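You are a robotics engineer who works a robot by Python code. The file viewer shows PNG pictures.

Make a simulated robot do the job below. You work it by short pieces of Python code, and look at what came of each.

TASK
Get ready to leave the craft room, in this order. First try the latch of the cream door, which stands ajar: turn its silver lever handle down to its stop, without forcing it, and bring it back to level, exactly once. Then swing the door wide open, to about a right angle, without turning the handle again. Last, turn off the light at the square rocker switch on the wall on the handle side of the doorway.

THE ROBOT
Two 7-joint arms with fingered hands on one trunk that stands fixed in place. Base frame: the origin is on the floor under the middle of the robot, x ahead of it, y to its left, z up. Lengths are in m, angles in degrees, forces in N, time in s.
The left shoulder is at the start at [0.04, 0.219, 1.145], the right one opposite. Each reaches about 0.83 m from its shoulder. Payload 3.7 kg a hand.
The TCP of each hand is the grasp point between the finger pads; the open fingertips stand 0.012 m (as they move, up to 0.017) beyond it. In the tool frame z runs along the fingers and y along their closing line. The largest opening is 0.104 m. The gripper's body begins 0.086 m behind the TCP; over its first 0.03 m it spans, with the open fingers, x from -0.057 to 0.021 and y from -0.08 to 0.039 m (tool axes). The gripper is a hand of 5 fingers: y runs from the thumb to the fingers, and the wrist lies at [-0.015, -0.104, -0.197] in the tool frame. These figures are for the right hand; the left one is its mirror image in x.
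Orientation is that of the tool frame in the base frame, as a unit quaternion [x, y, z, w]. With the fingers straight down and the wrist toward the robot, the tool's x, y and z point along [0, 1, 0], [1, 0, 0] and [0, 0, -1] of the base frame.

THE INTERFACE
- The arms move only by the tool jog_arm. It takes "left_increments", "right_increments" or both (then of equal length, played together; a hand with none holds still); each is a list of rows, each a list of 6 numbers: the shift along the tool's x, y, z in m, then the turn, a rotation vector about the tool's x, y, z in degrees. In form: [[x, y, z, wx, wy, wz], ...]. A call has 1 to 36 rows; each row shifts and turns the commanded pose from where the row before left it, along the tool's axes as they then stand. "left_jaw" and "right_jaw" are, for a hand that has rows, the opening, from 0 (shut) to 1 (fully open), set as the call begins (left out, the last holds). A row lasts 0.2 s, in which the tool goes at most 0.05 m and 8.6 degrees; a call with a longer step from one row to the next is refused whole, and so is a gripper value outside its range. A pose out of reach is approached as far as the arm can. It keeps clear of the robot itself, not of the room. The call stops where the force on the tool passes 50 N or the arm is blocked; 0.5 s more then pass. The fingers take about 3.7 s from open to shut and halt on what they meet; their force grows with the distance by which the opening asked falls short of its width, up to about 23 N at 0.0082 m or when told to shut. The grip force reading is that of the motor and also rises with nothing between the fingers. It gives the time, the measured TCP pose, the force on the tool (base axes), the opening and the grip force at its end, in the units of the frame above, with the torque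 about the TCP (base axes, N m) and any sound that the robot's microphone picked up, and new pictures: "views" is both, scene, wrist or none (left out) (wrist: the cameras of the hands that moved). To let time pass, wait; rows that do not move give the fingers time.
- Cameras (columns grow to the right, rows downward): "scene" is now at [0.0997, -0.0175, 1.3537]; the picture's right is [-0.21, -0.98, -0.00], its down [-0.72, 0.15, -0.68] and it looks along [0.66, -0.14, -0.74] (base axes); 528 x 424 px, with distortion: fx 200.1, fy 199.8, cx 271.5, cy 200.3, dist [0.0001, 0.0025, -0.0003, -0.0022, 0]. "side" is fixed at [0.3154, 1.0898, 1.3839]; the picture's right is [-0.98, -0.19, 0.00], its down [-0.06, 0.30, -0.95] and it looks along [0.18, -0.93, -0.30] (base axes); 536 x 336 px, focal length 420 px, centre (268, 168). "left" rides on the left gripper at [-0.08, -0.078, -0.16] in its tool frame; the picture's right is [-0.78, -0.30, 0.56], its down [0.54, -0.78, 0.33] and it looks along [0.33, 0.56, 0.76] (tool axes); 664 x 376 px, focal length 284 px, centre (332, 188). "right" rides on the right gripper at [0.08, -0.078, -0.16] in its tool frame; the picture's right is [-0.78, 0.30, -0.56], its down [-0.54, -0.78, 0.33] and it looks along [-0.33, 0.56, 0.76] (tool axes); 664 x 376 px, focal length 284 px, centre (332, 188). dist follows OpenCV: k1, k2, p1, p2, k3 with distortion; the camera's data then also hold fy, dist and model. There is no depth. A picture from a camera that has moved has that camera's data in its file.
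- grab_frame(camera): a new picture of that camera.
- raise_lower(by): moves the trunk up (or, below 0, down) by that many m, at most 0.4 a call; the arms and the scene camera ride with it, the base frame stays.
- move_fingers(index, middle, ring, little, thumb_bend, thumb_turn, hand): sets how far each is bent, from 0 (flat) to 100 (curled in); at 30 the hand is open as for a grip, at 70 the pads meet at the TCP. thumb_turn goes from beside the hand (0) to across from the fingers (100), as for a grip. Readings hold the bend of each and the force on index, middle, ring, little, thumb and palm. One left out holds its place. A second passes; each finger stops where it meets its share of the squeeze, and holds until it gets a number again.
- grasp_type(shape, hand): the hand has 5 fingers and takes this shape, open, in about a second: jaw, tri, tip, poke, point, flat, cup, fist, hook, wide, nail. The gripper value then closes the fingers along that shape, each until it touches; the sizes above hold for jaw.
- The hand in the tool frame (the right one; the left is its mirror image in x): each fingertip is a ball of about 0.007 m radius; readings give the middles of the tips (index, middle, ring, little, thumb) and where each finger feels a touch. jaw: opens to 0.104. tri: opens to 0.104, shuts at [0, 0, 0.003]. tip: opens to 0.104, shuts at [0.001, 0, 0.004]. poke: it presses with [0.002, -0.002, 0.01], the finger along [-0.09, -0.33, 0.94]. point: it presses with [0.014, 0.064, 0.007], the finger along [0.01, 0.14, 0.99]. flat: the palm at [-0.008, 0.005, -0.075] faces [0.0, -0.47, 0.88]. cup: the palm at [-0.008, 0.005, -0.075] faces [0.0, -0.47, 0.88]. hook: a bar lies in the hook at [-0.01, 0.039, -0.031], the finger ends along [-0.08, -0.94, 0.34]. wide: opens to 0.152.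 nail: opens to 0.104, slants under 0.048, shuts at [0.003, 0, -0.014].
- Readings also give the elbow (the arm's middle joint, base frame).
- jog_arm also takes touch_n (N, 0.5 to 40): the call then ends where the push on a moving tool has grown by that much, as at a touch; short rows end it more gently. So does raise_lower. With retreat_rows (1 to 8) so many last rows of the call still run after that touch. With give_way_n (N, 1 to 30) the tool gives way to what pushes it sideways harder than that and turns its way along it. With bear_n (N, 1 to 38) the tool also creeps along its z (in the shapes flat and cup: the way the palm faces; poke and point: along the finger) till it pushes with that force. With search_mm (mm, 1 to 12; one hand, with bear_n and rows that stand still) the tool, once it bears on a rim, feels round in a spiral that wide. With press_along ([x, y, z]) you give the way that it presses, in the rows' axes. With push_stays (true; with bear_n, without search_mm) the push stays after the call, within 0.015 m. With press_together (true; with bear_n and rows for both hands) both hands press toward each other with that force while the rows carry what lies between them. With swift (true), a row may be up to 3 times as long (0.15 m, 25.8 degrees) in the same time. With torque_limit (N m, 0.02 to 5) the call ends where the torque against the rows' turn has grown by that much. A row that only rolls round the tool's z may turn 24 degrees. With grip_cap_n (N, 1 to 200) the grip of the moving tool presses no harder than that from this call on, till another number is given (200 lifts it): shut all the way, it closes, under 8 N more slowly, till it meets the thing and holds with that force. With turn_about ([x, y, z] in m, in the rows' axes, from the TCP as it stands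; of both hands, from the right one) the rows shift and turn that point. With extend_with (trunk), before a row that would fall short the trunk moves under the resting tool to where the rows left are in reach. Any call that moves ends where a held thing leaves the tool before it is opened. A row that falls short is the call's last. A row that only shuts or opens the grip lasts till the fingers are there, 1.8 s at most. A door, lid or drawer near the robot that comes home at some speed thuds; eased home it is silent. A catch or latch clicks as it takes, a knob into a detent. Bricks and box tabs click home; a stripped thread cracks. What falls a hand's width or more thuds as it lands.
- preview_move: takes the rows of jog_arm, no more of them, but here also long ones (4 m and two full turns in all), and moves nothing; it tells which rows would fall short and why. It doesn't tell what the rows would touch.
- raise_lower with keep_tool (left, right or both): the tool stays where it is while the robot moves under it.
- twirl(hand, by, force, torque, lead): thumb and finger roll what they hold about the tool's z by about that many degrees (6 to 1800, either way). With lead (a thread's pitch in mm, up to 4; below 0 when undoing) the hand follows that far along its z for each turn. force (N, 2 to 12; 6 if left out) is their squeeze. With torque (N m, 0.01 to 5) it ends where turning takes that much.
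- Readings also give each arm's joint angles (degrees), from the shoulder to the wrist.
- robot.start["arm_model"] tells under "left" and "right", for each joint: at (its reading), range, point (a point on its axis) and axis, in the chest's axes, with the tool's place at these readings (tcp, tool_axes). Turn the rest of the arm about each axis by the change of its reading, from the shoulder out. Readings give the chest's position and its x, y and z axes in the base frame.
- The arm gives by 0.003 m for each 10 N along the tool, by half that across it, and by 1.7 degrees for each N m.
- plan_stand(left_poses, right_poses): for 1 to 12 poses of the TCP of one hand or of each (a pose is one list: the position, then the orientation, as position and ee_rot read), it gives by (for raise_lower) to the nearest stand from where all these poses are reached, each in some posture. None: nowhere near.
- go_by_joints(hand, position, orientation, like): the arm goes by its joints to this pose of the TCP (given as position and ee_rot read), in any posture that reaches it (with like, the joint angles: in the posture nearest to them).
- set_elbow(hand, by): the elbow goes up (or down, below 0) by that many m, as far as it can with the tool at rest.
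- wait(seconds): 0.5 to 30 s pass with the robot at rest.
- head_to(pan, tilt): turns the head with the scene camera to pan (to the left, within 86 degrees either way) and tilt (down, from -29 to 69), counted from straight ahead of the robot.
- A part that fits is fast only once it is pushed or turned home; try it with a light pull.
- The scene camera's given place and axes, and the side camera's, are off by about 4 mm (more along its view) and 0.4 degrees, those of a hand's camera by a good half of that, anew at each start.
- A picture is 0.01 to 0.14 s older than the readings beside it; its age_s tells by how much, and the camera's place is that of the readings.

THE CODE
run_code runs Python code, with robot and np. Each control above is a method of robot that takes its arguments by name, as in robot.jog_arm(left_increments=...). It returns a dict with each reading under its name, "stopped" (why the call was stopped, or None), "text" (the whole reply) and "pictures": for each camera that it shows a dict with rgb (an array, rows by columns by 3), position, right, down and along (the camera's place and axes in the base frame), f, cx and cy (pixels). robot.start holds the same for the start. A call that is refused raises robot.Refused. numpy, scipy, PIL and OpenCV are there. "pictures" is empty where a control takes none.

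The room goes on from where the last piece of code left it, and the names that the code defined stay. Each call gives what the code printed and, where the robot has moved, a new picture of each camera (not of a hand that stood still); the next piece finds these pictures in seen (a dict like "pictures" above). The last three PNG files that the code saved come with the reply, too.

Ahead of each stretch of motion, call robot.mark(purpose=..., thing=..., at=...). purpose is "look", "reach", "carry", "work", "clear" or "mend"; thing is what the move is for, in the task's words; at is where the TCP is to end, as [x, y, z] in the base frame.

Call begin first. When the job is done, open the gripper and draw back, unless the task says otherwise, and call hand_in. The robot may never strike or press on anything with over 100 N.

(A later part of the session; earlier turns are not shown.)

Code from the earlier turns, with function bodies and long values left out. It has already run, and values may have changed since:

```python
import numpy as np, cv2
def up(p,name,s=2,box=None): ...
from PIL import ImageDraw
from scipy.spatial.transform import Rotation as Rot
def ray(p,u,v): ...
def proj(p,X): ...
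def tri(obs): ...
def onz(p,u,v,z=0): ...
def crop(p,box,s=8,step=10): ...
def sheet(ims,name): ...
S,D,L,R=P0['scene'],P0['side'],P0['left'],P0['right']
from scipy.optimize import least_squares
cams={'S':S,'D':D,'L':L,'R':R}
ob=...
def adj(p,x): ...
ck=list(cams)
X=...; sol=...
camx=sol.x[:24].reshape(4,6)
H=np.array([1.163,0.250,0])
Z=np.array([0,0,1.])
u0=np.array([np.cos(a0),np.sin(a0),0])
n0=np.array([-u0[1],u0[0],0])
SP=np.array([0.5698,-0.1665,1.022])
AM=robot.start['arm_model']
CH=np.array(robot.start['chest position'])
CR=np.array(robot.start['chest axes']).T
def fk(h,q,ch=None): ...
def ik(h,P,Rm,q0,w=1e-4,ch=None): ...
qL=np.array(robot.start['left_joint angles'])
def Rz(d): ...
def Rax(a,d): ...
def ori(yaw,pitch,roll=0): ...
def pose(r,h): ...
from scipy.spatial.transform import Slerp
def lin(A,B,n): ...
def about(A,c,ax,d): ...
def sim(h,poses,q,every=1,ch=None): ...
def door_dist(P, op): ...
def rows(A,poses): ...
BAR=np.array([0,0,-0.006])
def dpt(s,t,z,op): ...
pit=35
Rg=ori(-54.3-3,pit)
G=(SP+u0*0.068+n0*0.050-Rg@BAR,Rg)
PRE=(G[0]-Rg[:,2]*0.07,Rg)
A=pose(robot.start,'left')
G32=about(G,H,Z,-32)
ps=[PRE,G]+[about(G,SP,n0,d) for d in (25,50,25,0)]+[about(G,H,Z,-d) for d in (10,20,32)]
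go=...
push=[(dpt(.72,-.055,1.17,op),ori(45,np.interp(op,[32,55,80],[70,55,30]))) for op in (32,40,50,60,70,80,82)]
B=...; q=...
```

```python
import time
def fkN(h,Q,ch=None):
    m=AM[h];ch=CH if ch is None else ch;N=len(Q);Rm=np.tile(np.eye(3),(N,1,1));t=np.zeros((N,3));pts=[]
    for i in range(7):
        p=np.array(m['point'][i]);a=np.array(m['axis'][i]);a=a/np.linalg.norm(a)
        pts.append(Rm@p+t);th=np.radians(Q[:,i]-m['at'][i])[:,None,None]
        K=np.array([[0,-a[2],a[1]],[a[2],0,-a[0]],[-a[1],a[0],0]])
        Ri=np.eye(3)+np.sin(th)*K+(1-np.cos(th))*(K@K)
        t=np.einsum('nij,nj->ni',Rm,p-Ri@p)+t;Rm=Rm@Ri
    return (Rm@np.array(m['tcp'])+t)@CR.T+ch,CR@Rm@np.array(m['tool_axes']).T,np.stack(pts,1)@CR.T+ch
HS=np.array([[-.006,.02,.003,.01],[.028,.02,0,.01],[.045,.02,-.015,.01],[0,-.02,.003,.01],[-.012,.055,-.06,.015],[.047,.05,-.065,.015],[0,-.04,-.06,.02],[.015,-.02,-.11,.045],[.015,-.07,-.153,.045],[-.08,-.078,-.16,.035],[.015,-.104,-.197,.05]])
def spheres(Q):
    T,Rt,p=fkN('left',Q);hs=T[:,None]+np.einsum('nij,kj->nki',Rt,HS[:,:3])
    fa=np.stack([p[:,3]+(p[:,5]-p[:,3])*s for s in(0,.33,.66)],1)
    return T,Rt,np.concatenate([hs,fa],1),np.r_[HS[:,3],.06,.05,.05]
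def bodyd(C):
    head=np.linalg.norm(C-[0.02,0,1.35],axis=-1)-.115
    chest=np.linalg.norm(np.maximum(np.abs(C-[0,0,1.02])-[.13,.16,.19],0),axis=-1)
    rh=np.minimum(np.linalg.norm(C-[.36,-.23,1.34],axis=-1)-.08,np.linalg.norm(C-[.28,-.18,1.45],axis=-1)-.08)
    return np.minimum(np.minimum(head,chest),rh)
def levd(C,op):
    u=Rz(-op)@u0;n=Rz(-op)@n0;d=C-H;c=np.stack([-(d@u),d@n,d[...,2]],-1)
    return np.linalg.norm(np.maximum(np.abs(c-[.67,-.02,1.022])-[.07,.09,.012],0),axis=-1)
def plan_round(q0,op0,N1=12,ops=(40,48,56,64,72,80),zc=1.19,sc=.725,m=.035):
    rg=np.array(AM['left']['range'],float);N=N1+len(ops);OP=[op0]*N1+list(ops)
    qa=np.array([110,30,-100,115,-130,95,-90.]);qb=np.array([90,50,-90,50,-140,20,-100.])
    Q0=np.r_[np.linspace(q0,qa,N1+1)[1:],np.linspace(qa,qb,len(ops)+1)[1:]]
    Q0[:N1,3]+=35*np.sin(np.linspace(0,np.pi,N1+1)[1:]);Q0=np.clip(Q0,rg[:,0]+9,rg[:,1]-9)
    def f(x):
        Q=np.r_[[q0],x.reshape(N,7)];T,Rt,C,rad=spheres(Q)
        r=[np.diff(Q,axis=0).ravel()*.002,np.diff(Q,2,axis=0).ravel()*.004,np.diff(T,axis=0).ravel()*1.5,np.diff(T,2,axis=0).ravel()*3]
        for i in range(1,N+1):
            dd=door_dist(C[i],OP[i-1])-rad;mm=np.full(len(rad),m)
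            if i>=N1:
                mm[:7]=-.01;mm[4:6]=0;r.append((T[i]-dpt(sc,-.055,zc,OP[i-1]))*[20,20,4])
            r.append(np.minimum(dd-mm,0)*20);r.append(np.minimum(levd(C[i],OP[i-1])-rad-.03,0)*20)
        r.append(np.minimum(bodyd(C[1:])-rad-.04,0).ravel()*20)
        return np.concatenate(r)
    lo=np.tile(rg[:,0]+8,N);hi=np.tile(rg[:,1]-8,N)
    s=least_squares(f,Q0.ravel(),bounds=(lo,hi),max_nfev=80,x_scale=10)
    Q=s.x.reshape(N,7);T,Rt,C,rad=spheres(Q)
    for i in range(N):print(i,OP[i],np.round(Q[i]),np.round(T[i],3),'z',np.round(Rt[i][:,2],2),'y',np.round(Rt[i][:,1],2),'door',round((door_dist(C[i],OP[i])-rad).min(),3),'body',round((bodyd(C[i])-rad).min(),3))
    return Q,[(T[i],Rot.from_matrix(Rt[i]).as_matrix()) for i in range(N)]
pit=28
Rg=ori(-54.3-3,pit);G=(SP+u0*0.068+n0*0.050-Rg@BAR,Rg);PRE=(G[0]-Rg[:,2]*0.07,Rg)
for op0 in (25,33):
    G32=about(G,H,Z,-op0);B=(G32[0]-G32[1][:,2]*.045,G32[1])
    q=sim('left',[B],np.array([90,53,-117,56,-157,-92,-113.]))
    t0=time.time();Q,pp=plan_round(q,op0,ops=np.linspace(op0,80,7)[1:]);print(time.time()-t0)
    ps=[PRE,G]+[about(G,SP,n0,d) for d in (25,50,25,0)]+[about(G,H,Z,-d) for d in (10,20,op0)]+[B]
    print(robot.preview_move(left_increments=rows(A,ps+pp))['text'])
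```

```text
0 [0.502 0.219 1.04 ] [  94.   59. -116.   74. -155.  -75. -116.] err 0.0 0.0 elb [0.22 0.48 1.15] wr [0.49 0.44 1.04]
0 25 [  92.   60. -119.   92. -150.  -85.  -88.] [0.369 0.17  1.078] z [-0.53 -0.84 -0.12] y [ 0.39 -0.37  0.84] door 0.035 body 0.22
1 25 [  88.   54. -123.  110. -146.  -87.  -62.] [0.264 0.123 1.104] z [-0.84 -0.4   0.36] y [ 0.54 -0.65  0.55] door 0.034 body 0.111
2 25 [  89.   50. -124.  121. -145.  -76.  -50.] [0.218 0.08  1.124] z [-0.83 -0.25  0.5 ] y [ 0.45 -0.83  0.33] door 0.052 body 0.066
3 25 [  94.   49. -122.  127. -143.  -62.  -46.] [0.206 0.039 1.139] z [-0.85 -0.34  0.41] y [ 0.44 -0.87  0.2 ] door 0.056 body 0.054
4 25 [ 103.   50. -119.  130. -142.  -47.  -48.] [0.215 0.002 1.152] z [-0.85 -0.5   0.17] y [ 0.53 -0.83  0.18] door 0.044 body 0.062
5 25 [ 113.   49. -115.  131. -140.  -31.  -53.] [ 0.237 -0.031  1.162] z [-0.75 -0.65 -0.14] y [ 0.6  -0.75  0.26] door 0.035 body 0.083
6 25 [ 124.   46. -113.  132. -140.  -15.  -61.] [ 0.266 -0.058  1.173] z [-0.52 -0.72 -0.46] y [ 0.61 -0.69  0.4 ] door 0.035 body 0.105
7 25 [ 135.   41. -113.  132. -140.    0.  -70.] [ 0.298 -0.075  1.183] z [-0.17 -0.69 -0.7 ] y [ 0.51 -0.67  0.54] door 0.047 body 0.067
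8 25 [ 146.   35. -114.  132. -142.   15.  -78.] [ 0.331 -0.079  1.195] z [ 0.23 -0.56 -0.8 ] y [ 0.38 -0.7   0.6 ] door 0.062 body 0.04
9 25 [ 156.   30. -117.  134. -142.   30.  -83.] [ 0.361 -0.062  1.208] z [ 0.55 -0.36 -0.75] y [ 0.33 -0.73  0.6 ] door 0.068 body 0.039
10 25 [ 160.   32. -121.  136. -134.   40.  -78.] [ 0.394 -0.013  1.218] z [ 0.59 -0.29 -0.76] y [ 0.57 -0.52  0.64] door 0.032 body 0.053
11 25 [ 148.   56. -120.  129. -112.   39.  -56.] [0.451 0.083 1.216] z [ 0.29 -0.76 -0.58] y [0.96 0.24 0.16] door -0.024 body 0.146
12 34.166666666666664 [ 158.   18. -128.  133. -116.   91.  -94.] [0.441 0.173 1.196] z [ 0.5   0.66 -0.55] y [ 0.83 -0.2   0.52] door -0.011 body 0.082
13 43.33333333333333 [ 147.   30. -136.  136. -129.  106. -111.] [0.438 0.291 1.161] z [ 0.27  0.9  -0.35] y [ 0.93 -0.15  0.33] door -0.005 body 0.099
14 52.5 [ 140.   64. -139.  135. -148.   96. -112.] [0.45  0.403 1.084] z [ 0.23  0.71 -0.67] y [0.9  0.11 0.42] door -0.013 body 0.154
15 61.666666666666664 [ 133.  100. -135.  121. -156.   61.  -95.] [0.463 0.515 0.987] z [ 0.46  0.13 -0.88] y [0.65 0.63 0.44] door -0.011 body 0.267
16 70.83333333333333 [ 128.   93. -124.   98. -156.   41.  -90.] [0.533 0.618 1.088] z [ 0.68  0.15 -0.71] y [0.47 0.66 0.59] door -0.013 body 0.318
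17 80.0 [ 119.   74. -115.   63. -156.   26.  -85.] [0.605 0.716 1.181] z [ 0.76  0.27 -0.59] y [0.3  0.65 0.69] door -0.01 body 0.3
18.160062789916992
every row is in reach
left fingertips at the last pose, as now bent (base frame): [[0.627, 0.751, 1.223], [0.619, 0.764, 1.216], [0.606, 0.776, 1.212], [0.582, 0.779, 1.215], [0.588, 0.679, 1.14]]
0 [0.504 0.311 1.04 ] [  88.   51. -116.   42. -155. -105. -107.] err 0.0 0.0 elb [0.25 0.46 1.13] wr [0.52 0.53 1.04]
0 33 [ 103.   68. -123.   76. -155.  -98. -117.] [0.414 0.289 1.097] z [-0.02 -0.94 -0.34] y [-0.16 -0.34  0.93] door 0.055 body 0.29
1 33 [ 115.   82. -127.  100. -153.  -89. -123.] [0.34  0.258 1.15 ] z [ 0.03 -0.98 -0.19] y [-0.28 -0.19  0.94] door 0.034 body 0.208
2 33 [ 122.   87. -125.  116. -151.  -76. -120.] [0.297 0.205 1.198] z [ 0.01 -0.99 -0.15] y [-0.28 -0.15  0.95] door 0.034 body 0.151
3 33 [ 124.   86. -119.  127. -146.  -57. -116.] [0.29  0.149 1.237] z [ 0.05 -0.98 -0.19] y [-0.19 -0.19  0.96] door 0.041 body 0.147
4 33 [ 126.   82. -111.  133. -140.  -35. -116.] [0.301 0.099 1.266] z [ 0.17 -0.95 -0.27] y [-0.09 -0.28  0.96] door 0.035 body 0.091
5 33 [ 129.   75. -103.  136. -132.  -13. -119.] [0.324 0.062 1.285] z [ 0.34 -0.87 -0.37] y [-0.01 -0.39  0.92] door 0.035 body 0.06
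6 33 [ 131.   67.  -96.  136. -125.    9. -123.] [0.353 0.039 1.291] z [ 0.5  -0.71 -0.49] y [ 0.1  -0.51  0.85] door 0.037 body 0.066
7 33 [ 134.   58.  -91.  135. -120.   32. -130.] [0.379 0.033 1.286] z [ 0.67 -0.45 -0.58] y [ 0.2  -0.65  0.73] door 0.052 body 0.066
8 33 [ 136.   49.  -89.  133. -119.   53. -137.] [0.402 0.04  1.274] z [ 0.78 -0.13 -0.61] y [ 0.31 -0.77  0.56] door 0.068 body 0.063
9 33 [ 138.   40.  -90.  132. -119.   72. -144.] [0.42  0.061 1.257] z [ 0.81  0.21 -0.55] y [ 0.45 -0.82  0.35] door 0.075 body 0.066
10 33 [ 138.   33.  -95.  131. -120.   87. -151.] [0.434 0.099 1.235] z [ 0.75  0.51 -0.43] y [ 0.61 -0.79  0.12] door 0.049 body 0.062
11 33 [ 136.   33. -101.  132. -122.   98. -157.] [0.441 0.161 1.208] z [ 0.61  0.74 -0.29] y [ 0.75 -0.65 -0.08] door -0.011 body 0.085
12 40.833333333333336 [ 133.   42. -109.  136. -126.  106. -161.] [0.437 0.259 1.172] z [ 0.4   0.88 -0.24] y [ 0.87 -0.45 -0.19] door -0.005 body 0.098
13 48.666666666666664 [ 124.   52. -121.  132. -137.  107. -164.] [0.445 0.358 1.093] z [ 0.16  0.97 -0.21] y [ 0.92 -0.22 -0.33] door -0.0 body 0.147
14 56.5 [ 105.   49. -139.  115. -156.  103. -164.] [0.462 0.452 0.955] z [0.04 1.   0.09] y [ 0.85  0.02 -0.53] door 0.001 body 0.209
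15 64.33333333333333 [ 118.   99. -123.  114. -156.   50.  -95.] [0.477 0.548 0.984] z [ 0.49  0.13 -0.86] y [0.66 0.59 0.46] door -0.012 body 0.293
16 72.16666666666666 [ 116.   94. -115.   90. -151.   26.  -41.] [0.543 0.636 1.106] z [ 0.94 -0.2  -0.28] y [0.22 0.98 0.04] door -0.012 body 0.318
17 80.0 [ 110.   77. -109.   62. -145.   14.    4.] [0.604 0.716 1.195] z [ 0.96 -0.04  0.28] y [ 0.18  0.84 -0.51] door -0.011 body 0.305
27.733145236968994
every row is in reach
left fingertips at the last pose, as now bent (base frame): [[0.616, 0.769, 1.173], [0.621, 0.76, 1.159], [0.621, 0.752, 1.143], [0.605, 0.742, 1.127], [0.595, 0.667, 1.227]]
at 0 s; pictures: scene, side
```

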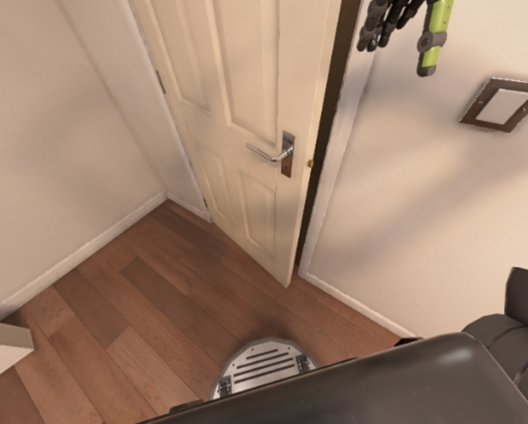

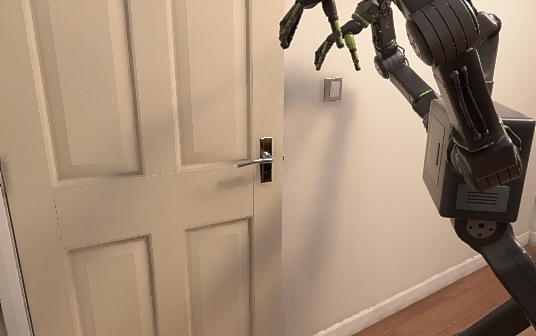

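```python
def ease(n,k=2):
    v=np.minimum(1,np.minimum(np.arange(1,n+1),np.arange(n,0,-1))/(k+1));return np.cumsum(v)/v.sum()
def line(A,B,ts):
    sl=Slerp([0,1],Rot.from_matrix([A[1],B[1]]));return [(A[0]+(B[0]-A[0])*t,sl(min(t,1)).as_matrix()) for t in ts]
def show(r,h='left'):
    print('t',r['t'],'stopped',r['stopped'])
    for k in('position','wrist_force','ft_torque','grip_width','finger forces','joint angles','elbow'):print('  ',k,r.get(h+'_'+k))
    print('   chest',r.get('chest position'),{k:v for k,v in r.items() if k not in robot.start and k!='pictures'})
A=pose(robot.start,'left')
rw=rows(A,line(A,PRE,ease(14)))
print(np.linalg.norm(np.array(rw)[:,:3],axis=1).max(),np.linalg.norm(np.array(rw)[:,3:],axis=1).max())
pv=robot.preview_move(left_increments=rw)['text'];print(pv)
if pv.startswith('every'):
    robot.mark(purpose='reach',thing='silver lever handle',at=G[0].tolist())
    r=robot.jog_arm(left_increments=rw,left_jaw=0.55);show(r);cmdL=PRE
```

```text
0.03277714545560633 6.882963132204241
every row is in reach
left fingertips at the last pose, as now bent (base frame): [[0.575, -0.066, 1.104], [0.59, -0.058, 1.104], [0.603, -0.047, 1.107], [0.606, -0.023, 1.113], [0.551, -0.016, 1.001]]
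t 4.1 stopped None
   position [0.5642, -0.0365, 1.0542]
   wrist_force [-0.5, 0.0, -0.3]
   ft_torque [-0.01, 0.0, 0.04]
   grip_width 0.0566
   finger forces [0.1, 0.1, 0.0, 0.0, 0.0, 0.1]
   joint angles [61.2, 36.0, -66.9, 98.5, -164.9, -1.5, -127.3]
   elbow [0.2784, 0.3922, 1.0225]
   chest [0.0028, -0.0002, 1.1449] {"left joints allow a turn about the tool's z of": [90.0, -40.0]}
at 4 s; pictures: scene, left, side
```

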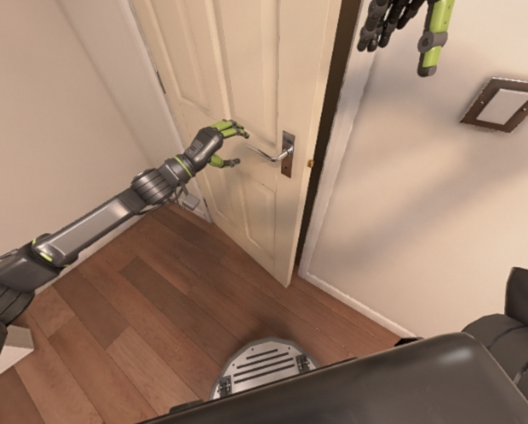

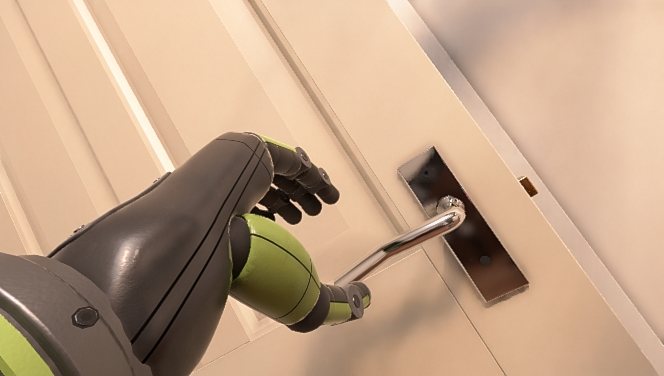

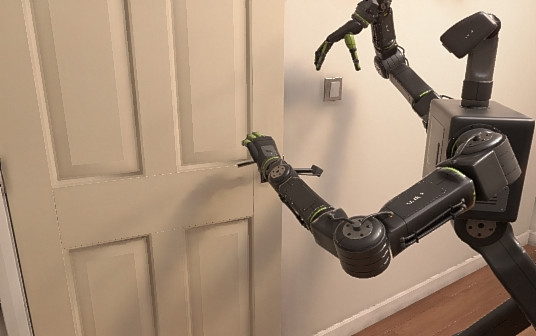

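```python
def fixcam(p,c):
    # carry the mount correction found at the start over to a new picture of that camera
    p0=cams[c];x=camx[ck.index(c)]
    B0=np.c_[p0['right'],p0['down'],p0['along']];B1=np.c_[p['right'],p['down'],p['along']];M=B1@B0.T
    return adj(p,np.r_[M@x[:3],M@x[3:]])
def overlay(p,box,pts,s=5,step=20):
    im=crop(p,box,s,step);dr=ImageDraw.Draw(im)
    for P in pts:
        u,v=proj(p,P);x=(u-box[0])*s;y=(v-box[1])*s;dr.ellipse([x-3,y-3,x+3,y+3],fill=(255,0,0))
    return im
L1=fixcam(seen['left'],'L')
lev=[SP+u0*a+n0*b for a,b in((0,0),(0,.02),(0,.035),(.012,.051),(.03,.0515),(.058,.0504),(.068,.05),(.088,.0485),(.117,.047))]
overlay(L1,(310,130,550,320),lev+[X[k] for k in('pl_tl','pl_tr','pl_br','pl_bl','key')]).save('a.png')
print(PRE[0],np.degrees(Rot.from_matrix(PRE[1].T@pose(r,'left')[1]).as_rotvec()),r['left_fingertips'])
```

```text
[ 0.5653 -0.0387  1.052 ] [ 0.2045 -0.1577  0.1278] [[-0.0059, 0.0366, 0.0034], [0.011, 0.0363, 0.0044], [0.0269, 0.036, -0.0005], [0.0415, 0.0376, -0.0123], [-0.0003, -0.0358, 0.0035]]
at 4 s; pictures: a.png
```

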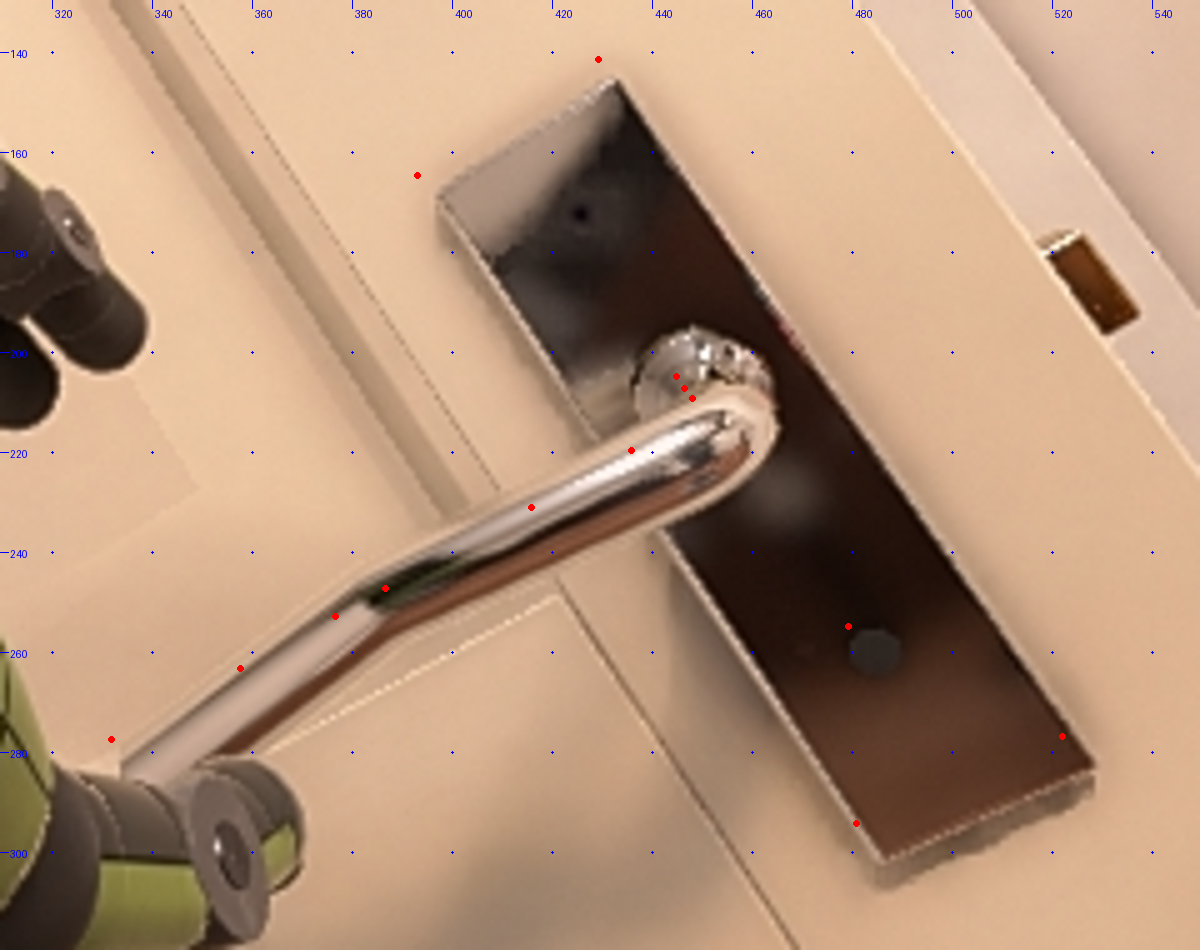

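```python
g=robot.grab_frame(camera='left');print({k:v for k,v in g.items() if k!='pictures'})
L1r=g['pictures']['left'];print(L1r['position'],seen['left']['position'])
def carry(p,c,x):
    p0=cams[c];B0=np.c_[p0['right'],p0['down'],p0['along']];B1=np.c_[p['right'],p['down'],p['along']];M=B1@B0.T
    return adj(p,np.r_[M@x[:3],M@x[3:]])
views={'S':(S,'S'),'D':(D,'D'),'L':(L,'L'),'R':(R,'R'),'L1':(seen['left'],'L')}
for k,uv in {'pl_tl':(397.2,169),'pl_tr':(432.5,145),'pl_br':(528.5,282.7),'pl_bl':(486,301.8),'key':(484.4,259.8),'collar':(450,208.5),'tip':(336.5,287.5)}.items(): ob[k].append(('L1',)+uv)
ob['kink']=[('L1',384.5,251),('L',516,118.3),('R',216.2,110.5),('D',252.5,161)]
def BA():
    global X,camx,sol
    names=list(ob)
    X0=np.array([tri([(views[c][0],u,v) for c,u,v in ob[k]])[0] for k in names])
    def res(x):
        cs={n:carry(p,c,x[6*ck.index(c):6*ck.index(c)+6]) for n,(p,c) in views.items()};Xs=x[24:].reshape(-1,3);r=[]
        for i,c in enumerate(ck):
            s=1 if c in'SD' else .6
            r+=list(x[6*i:6*i+3]/(.003*s))+list(x[6*i+3:6*i+6]/(np.radians(.3)*s))
        for k,Xk in zip(names,Xs):
            for c,u,v in ob[k]: r+=list((proj(cs[c],Xk)-[u+.5,v+.5])/(.5 if k not in('elbow','collar','kink','tip') else 1.2))
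        hs=np.array([Xs[names.index(k)][:2] for k in('hm_top','hm_bot','hl_top','hl_bot')]);r+=list(((hs-hs.mean(0))/.001).ravel())
        return np.array(r)
    sol=least_squares(res,np.r_[np.zeros(24),X0.ravel()],x_scale=.003)
    camx=sol.x[:24].reshape(4,6);X=dict(zip(names,sol.x[24:].reshape(-1,3)));print(sol.cost);print(camx)
BA()
for k in X:print(k,X[k],np.round([(X[k]-SP)@u0,(X[k]-SP)@n0],4))
L1=fixcam(seen['left'],'L');T,Rt=pose(r,'left');tips=[T+Rt@np.array(t) for t in r['left_fingertips']]
overlay(L1,(250,130,550,340),tips+[X[k] for k in('pl_tl','pl_tr','pl_br','pl_bl','key','kink','tip','collar')],s=4).save('a.png')
overlay(fixcam(seen['scene'],'S'),(190,100,320,200),tips,s=8).save('b.png')
```

```text
{'stopped': None, 'text': 'taken', 'taken': ''}
[0.4014 0.0684 1.0586] [0.4014 0.0684 1.0586]
16.491983232582147
[[-0.0022 -0.0017 -0.0021  0.0039  0.0017 -0.0044]
 [-0.0002  0.0012  0.0002 -0.001   0.0017  0.0017]
 [ 0.      0.003  -0.0008 -0.0012  0.0038 -0.0019]
 [-0.0004  0.0002 -0.001  -0.0007  0.0005  0.    ]]
tip [ 0.6409 -0.0592  1.0124] [0.1204 0.0457]
pl_tl [ 0.588  -0.1565  1.0751] [ 0.0206 -0.0025]
pl_tr [ 0.5548 -0.1796  1.0756] [-0.0198 -0.0019]
pl_br [ 0.5553 -0.18    0.9262] [-0.0196 -0.0025]
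pl_bl [ 0.5874 -0.1565  0.9266] [ 0.0201 -0.0021]
key [ 0.5709 -0.1674  0.9608] [ 0.0004 -0.0014]
elbow [ 0.5417 -0.1247  1.0171] [0.0016 0.0504]
collar [ 0.5705 -0.1669  1.0165] [ 0.0003 -0.0008]
door_bot [ 0.5264 -0.21   -0.0179] [-0.0607 -0.01  ]
hm_top [1.1714 0.2502 1.092 ] [ 0.7317 -0.0126]
hm_bot [1.1711 0.2509 0.9993] [ 0.7319 -0.0119]
hl_top [1.1711 0.2509 0.2861] [ 0.7319 -0.012 ]
hl_bot [1.1712 0.251  0.1906] [ 0.732  -0.0119]
sw_tl [ 0.4176 -0.507   1.2271] [-0.3223 -0.1878]
sw_bl [ 0.416  -0.5082  1.1436] [-0.3243 -0.1877]
sw_br [ 0.3559 -0.5621  1.1452] [-0.4045 -0.1964]
rk_tl [ 0.3958 -0.5124  1.2138] [-0.3432 -0.1794]
rk_bl [ 0.3966 -0.5088  1.1603] [-0.3404 -0.1769]
rk_br [ 0.3649 -0.5419  1.1601] [-0.3854 -0.1853]
scr [ 0.4069 -0.5077  1.1886] [-0.3314 -0.182 ]
kink [ 0.5926 -0.0883  1.0202] [0.0641 0.0502]
at 4 s; pictures: a.png, b.png
```

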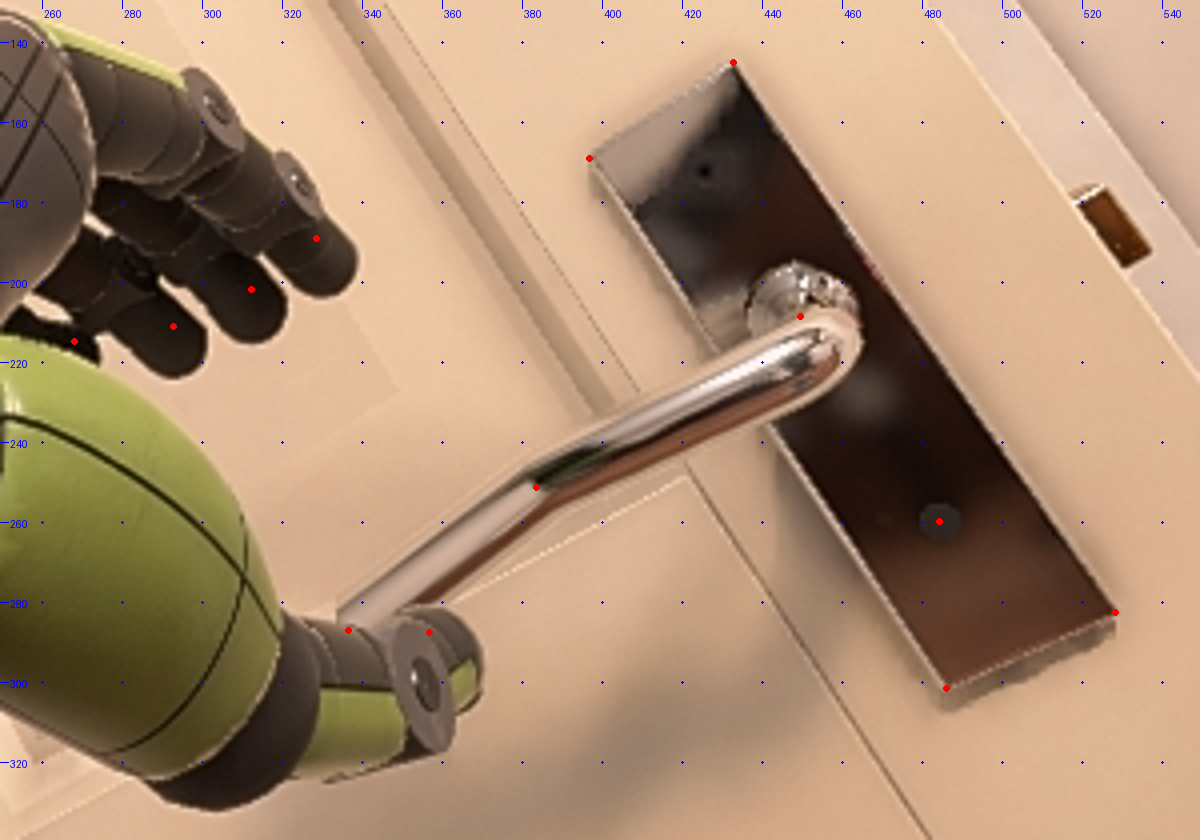

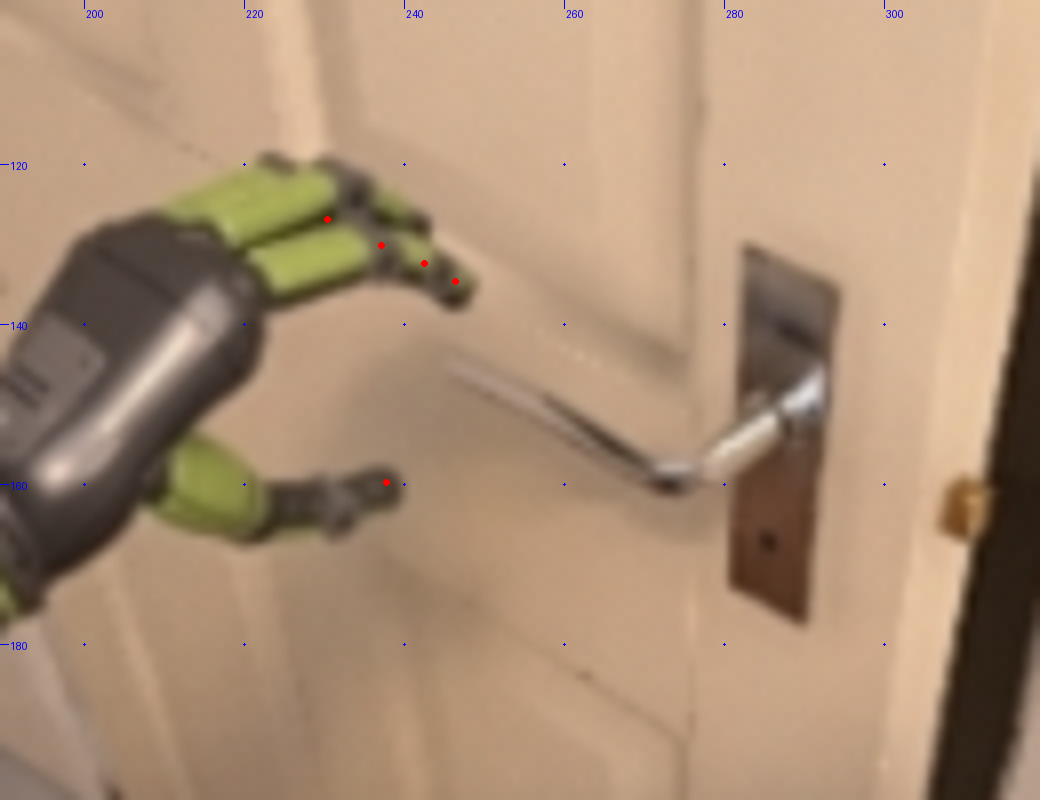

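```python
views['S1']=(seen['scene'],'S')
known=[('L1',tips[0],330,194,1.5),('L1',tips[1],312.5,205.7,1.5),('L1',tips[2],292.5,214.8,1.5),('S1',tips[0],246.3,135.5,.7),('S1',tips[4],237.5,160.2,.7)]
def BA():
    global X,camx,sol
    names=list(ob)
    X0=np.array([tri([(views[c][0],u,v) for c,u,v in ob[k]])[0] for k in names])
    def res(x):
        cs={n:carry(p,c,x[6*ck.index(c):6*ck.index(c)+6]) for n,(p,c) in views.items()};Xs=x[24:].reshape(-1,3);r=[]
        for i,c in enumerate(ck):
            s=1 if c in'SD' else .6
            r+=list(x[6*i:6*i+3]/(.003*s))+list(x[6*i+3:6*i+6]/(np.radians(.3)*s))
        for k,Xk in zip(names,Xs):
            for c,u,v in ob[k]: r+=list((proj(cs[c],Xk)-[u+.5,v+.5])/(.5 if k not in('elbow','collar','kink','tip') else 1.2))
        for c,P,u,v,s in known:r+=list((proj(cs[c],P)-[u+.5,v+.5])/s)
        r.append((Xs[names.index('door_bot')][2]-.008)/.004)
        hs=np.array([Xs[names.index(k)][:2] for k in('hm_top','hm_bot','hl_top','hl_bot')]);r+=list(((hs-hs.mean(0))/.001).ravel())
        return np.array(r)
    sol=least_squares(res,np.r_[np.zeros(24),X0.ravel()],x_scale=.003)
    camx=sol.x[:24].reshape(4,6);X=dict(zip(names,sol.x[24:].reshape(-1,3)));print(sol.cost);print(camx)
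BA()
for k in X:print(k,X[k],np.round([(X[k]-SP)@u0,(X[k]-SP)@n0],4))
```

```text
20.948164239278963
[[-0.002  -0.0015 -0.0018  0.0035 -0.0001 -0.0065]
 [-0.0001  0.0008  0.0007 -0.0014 -0.0001  0.0008]
 [ 0.0022  0.0026 -0.0001 -0.0015  0.0059 -0.0048]
 [ 0.     -0.0004 -0.0005  0.0001  0.0008 -0.0009]]
tip [ 0.6405 -0.06    1.0144] [0.1196 0.0452]
pl_tl [ 0.5875 -0.1571  1.0768] [ 0.0198 -0.0027]
pl_tr [ 0.5543 -0.1801  1.0773] [-0.0205 -0.002 ]
pl_br [ 0.5551 -0.1806  0.9278] [-0.0202 -0.0029]
pl_bl [ 0.5871 -0.157   0.9283] [ 0.0196 -0.0023]
key [ 0.5706 -0.1679  0.9624] [-0.0002 -0.0016]
elbow [ 0.5416 -0.1253  1.0187] [0.0012 0.0499]
collar [ 0.5701 -0.1675  1.0182] [-0.0004 -0.001 ]
door_bot [ 0.5218 -0.2079  0.0074] [-0.0631 -0.0056]
hm_top [1.1607 0.2447 1.0972] [ 0.7198 -0.0109]
hm_bot [1.1605 0.2454 1.0057] [ 0.72   -0.0102]
hl_top [1.1605 0.2453 0.3012] [ 0.72   -0.0103]
hl_bot [1.1606 0.2455 0.2069] [ 0.7201 -0.0102]
sw_tl [ 0.4164 -0.5066  1.2284] [-0.323  -0.1867]
sw_bl [ 0.4149 -0.5078  1.1451] [-0.325  -0.1868]
sw_br [ 0.3548 -0.5614  1.1465] [-0.405  -0.1952]
rk_tl [ 0.3946 -0.5119  1.2151] [-0.3438 -0.1782]
rk_bl [ 0.3955 -0.5084  1.1617] [-0.341  -0.1759]
rk_br [ 0.3638 -0.5413  1.1614] [-0.386  -0.1841]
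scr [ 0.4058 -0.5073  1.19  ] [-0.3321 -0.181 ]
kink [ 0.5922 -0.0891  1.0221] [0.0634 0.0498]
at 4 s; pictures: none, as the robot has not moved
```

```python
SP=np.array([0.571,-0.1685,1.019]);H=np.array([1.164,0.247,0])
Gb=SP+u0*0.068+n0*0.0515+Z*0.002
G=(Gb-Rg@np.array([0,0,-0.006]),Rg)
robot.mark(purpose='reach',thing='silver lever handle',at=G[0].tolist())
r=robot.jog_arm(left_increments=rows(cmdL,line(cmdL,G,ease(6))),left_jaw=0.42,views='wrist');cmdL=G;show(r)
print(G[0],np.degrees(Rot.from_matrix(G[1].T@pose(r,'left')[1]).as_rotvec()))
up(r['pictures']['left'],'a.png',2)
if r['stopped'] is None and np.linalg.norm(r['left_wrist_force'])<3 and np.linalg.norm(pose(r,'left')[0]-G[0])<.004:
    r=robot.jog_arm(left_increments=[[0]*6],left_jaw=0.0);show(r);print(r['left_fingertips'])
```

```text
t 5.7 stopped None
   position [0.5988, -0.0921, 1.0202]
   wrist_force [-0.2, 0.9, 0.3]
   ft_torque [0.01, -0.01, 0.01]
   grip_width 0.0433
   finger forces [0.0, 0.0, 0.0, 0.0, 0.0, 0.1]
   joint angles [61.4, 24.3, -69.5, 84.4, -153.3, -5.5, -143.1]
   elbow [0.3053, 0.3318, 1.0064]
   chest [0.0031, -0.0006, 1.1445] {"left joints allow a turn about the tool's z of": [90.0, -40.0]}
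[ 0.599  -0.0915  1.0182] [ 0.0094 -0.1311  0.2345]
t 8.9 stopped None
   position [0.5987, -0.0916, 1.0165]
   wrist_force [-0.3, -1.9, -6.2]
   ft_torque [0.04, -0.14, -0.02]
   grip_width 0.0041
   finger forces [9.5, 2.8, 2.6, 3.0, 23.1, 0.1]
   joint angles [60.7, 24.4, -68.9, 84.8, -153.7, -5.2, -143.5]
   elbow [0.301, 0.3341, 1.0053]
   chest [0.004, -0.0025, 1.1435] {'left_mean force': [-0.1, -0.34, -0.49], 'left_touch': [[-0.0056, 0.0059, -0.006], [0.0111, 0.0022, -0.002], [0.0281, 0.0025, -0.0031], [0.0427, 0.0011, -0.0101], [-0.0004, -0.0079, -0.0068]], 'right_mean force': [0.05, 0.01, 0.12], "left joints allow a turn about the tool's z of": [90.0, -40.0]}
[[-0.0037, 0.005, 0.003], [0.0114, 0.005, 0.0022], [0.0283, 0.0082, -0.0001], [0.0426, 0.0048, -0.0139], [0.0007, -0.009, 0.0024]]
at 9 s; pictures: scene, left, side, a.png
```

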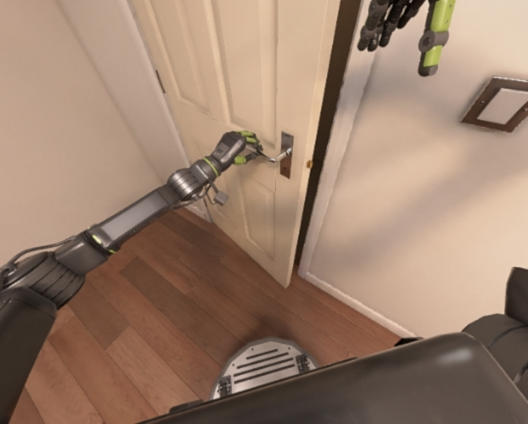

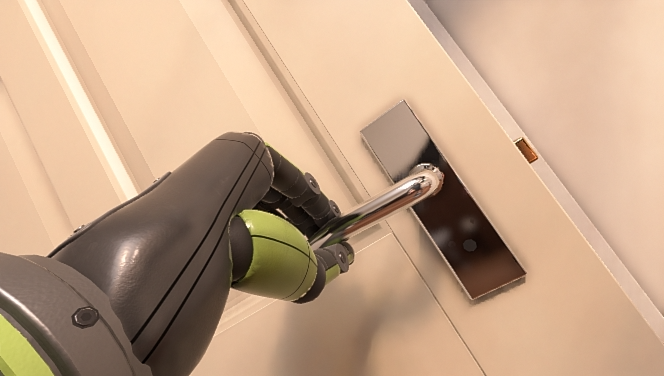

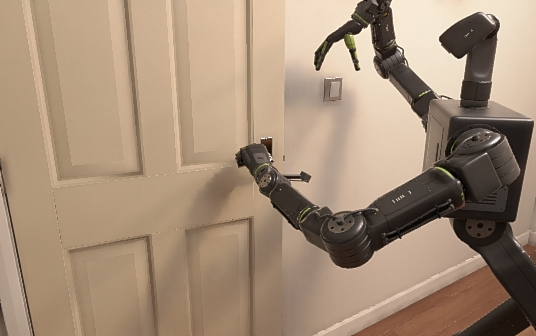

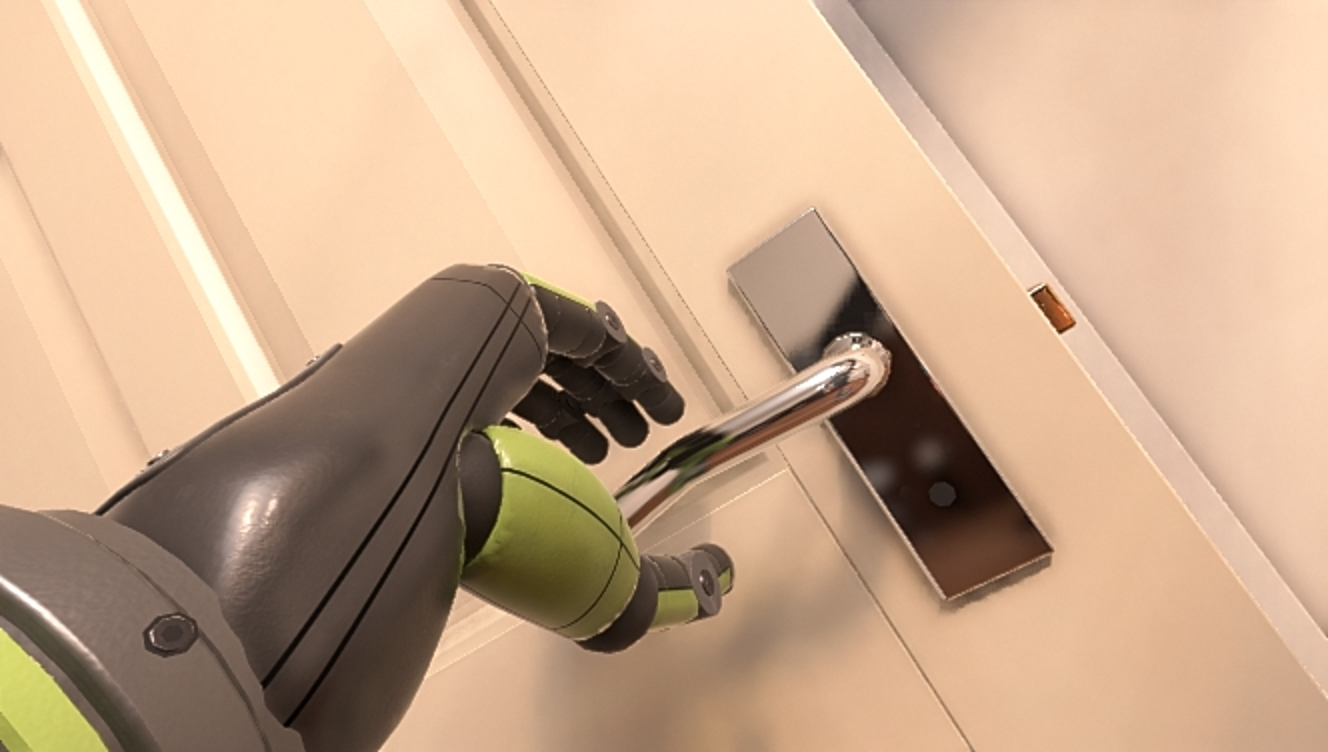

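```python
from scipy.optimize import minimize_scalar
def door_op(p,obs):
    f=lambda op:sum(np.sum((proj(p,H+Rz(-op)@(X[k]-H))-np.array(uv)-.5)**2) for k,uv in obs.items())
    gs=np.arange(-5,100,1.);o=gs[np.argmin([f(g) for g in gs])]
    s=minimize_scalar(f,bounds=(o-1,o+1),method='bounded');return s.x,np.sqrt(s.fun/len(obs))
op,e=door_op(fixcam(seen['left'],'L'),{'pl_tl':(360,131),'pl_tr':(404.5,99.5),'pl_br':(527,273.5),'pl_bl':(472,300)});print(op,e)
op=float(np.clip(op,0,.6))
SP1=H+Rz(-op)@(SP-H);n1=Rz(-op)@n0;u1=Rz(-op)@u0
def lever_state(r):
    T,Rt=pose(r,'left');F=np.array(r['left_wrist_force']);M=np.array(r['left_ft_torque'])
    d=T-SP1;d0=G[0]-SP1
    ang=np.degrees(np.arctan2(-d[2],d@u1)-np.arctan2(-d0[2],d0@u1))
    rot=np.degrees(Rot.from_matrix(Rt@G[1].T).as_rotvec()@n1)
    rad=Rax(n1,ang)@u1;tan=np.cross(n1,rad)
    tq=-(np.cross(d,F)+M)@n1
    print('t',r['t'],'ang %.1f rot %.1f torque %.2f  F tan %.1f rad %.1f n %.1f'%(ang,rot,tq,F@tan,F@rad,F@n1),r['left_finger forces'],r['left_grip_width'],r['stopped'],{k:v for k,v in r.items() if 'sound' in k or 'heard' in k})
    return ang,rot,tq
lever_state(r)
print(robot.preview_move(left_increments=rows(G,[about(G,SP1,n1,d) for d in range(3,60,3)]))['text'])
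robot.mark(purpose='work',thing='silver lever handle',at=about(G,SP1,n1,40)[0].tolist())
ps=[about(G,SP1,n1,d) for d in 24*ease(9,1)]
r=robot.jog_arm(left_increments=rows(G,ps),touch_n=24);lever_state(r);print(r['text']);cmdL=ps[-1]
```

```text
0.21952394543849207 3.931577004171725
t 8.9 ang 1.4 rot -0.3 torque -0.28  F tan 6.2 rad -1.2 n -1.4 [9.5, 2.8, 2.6, 3.0, 23.1, 0.1] 0.0041 None {}
every row is in reach
left fingertips at the last pose, as now bent (base frame): [[0.577, -0.113, 0.969], [0.584, -0.108, 0.957], [0.594, -0.101, 0.944], [0.596, -0.085, 0.933], [0.566, -0.112, 0.959]]
t 11.7 ang 22.0 rot 23.0 torque 0.42  F tan -0.0 rad 1.2 n -0.2 [8.3, 1.3, 4.6, 9.7, 20.5, 0.1] 0.0033 None {}
t: 11.7
left_position: [0.5933, -0.0943, 0.9934]
left_ee_rot: [0.772, 0.334, -0.019, 0.541]
left_wrist_force: [1.0, 0.5, -0.4]
left_ft_torque: [0.24, -0.34, 0.03]
left_grip_width: 0.0033
left_grip_force: 22.8
left_shape: jaw
left_bend: [71.0, 71.0, 70.0, 71.0, 68.0, 100.0]
left_finger forces: [8.3, 1.3, 4.6, 9.7, 20.5, 0.1]
left_fingertips: [[-0.0071, 0.005, 0.0031], [0.0116, 0.0057, 0.0036], [0.0283, 0.0082, -0.0001], [0.0423, 0.0058, -0.0117], [0.0007, -0.009, 0.0024]]
left_touch: [[-0.0069, 0.0061, -0.0069], [0.0111, 0.0034, -0.0028], [0.0281, 0.0041, -0.003], [0.0437, 0.0029, -0.0098], [-0.0006, -0.0076, -0.0069]]
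left_joint angles: [53.6, 21.9, -64.2, 82.8, -145.2, -5.4, -135.9]
left_elbow: [0.2895, 0.3224, 0.9742]
right_position: [0.3613, -0.2282, 1.2922]
right_ee_rot: [0.708, 0.706, 0.0, -0.001]
right_wrist_force: [0.4, 0.2, -0.2]
right_ft_torque: [0.01, 0.01, -0.02]
right_grip_width: 0.1036
right_grip_force: 0.0
right_shape: jaw
right_bend: [30.0, 30.0, 30.0, 30.0, 30.0, 97.0]
right_finger forces: [0.0, 0.0, 0.0, 0.1, 0.0, 0.0]
right_fingertips: [[0.006, 0.0579, 0.0033], [-0.0111, 0.0584, 0.0051], [-0.0285, 0.0595, 0.0002], [-0.0433, 0.057, -0.0186], [-0.0004, -0.0588, 0.0025]]
right_joint angles: [133.8, 51.1, -70.5, 104.0, -79.2, 112.7, -124.1]
right_elbow: [0.1907, -0.456, 1.297]
left joints allow a turn about the tool's z of: [110.0, -40.0]
trunk travel left (down, up): [-0.382, 0.09]
chest position: [0.0025, -0.0004, 1.1432]
chest axes: [[1.0, 0.0, -0.0024], [0.0, 1.0, 0.0009], [0.0024, -0.0009, 1.0]]
head pan, tilt: [-12.0, 47.5]
at 12 s; pictures: scene, left, side
```

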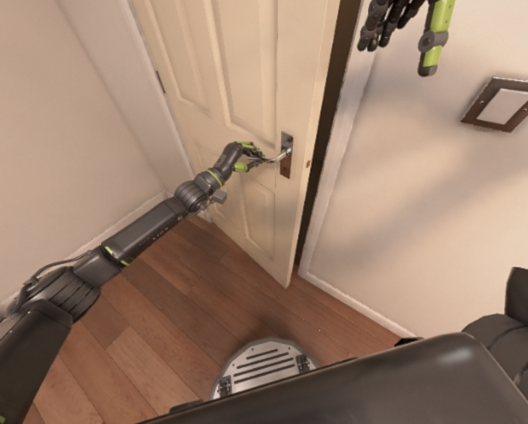

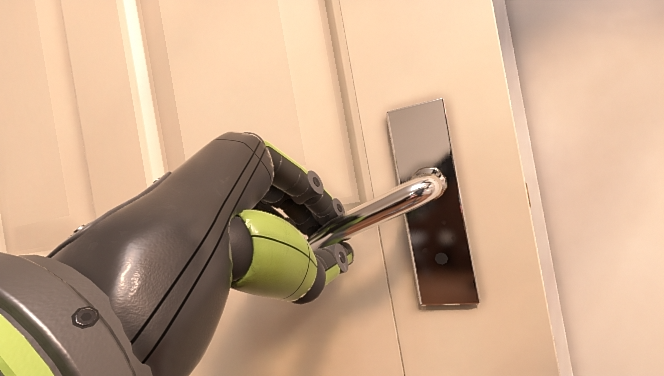

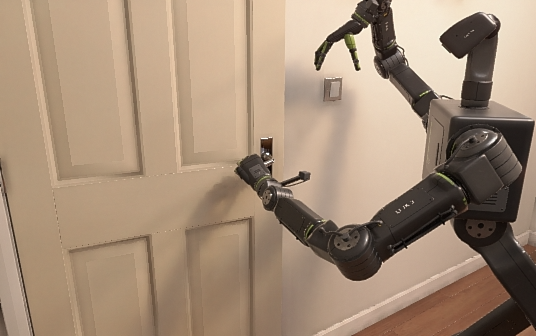

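```python
angs=np.arange(25.5,56,1.5)
ps=[about(G,SP1,n1,d) for d in angs]
r=robot.jog_arm(left_increments=rows(cmdL,ps),touch_n=5,torque_limit=0.4);lever_state(r);print(r['text'][:900]);show(r)
up(robot.grab_frame(camera='right')['pictures']['right'],'a.png',4,(140,40,360,240))
```

```text
t 15.5 ang 40.4 rot 44.7 torque 0.59  F tan -1.0 rad 1.4 n 0.4 [8.3, 1.1, 5.8, 11.7, 19.9, 0.0] 0.0035 stopped in row 16 (left hand): the force on the tool changed by as much as was asked; the commanded pose now lies on the row's line, as far along as the tool got {}
t: 15.5
left_position: [0.5839, -0.1019, 0.9762]
left_ee_rot: [0.694, 0.407, -0.173, 0.568]
left_wrist_force: [1.2, 1.3, -0.2]
left_ft_torque: [0.31, -0.43, 0.07]
left_grip_width: 0.0035
left_grip_force: 22.0
left_shape: jaw
left_bend: [71.0, 71.0, 69.0, 70.0, 68.0, 100.0]
left_finger forces: [8.3, 1.1, 5.8, 11.7, 19.9, 0.0]
left_fingertips: [[-0.0054, 0.0062, 0.0031], [0.0104, 0.0061, 0.0035], [0.028, 0.009, -0.001], [0.0431, 0.0091, -0.013], [0.0005, -0.0079, 0.0018]]
left_touch: [[-0.0058, 0.0077, -0.0071], [0.0108, 0.0043, -0.0028], [0.0276, 0.005, -0.0043], [0.0436, 0.0069, -0.0102], [0.0005, -0.0073, -0.0074]]
left_joint angles: [45.8, 18.7, -58.0, 83.0, -137.9, -2.7, -130.0]
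left_elbow: [0.2668, 0.3061, 0.9423]
right_position: [0.3609, -0.2282, 1.2923]
right_ee_rot: [0.708, 0.706, 0.001, 0.0]
right_wrist_force: [0.8, 0.3, -0.5]
right_ft_torque: [0.01, -0.02, 0.03]
right_grip_width
t 15.5 stopped stopped in row 16 (left hand): the force on the tool changed by as much as was asked; the commanded pose now lies on the row's line, as far along as the tool got
   position [0.5839, -0.1019, 0.9762]
   wrist_force [1.2, 1.3, -0.2]
   ft_torque [0.31, -0.43, 0.07]
   grip_width 0.0035
   finger forces [8.3, 1.1, 5.8, 11.7, 19.9, 0.0]
   joint angles [45.8, 18.7, -58.0, 83.0, -137.9, -2.7, -130.0]
   elbow [0.2668, 0.3061, 0.9423]
   chest [0.002, -0.0004, 1.1432] {'left_touch': [[-0.0058, 0.0077, -0.0071], [0.0108, 0.0043, -0.0028], [0.0276, 0.005, -0.0043], [0.0436, 0.0069, -0.0102], [0.0005, -0.0073, -0.0074]], "left joints allow a turn about the tool's z of": [90.0, -90.0], 'stopped in row 16 (left hand)': "the force on the tool changed by as much as was asked; the commanded pose now lies on the row's line, as far along as the tool got"}
at 15 s; pictures: scene, left, side, a.png
```

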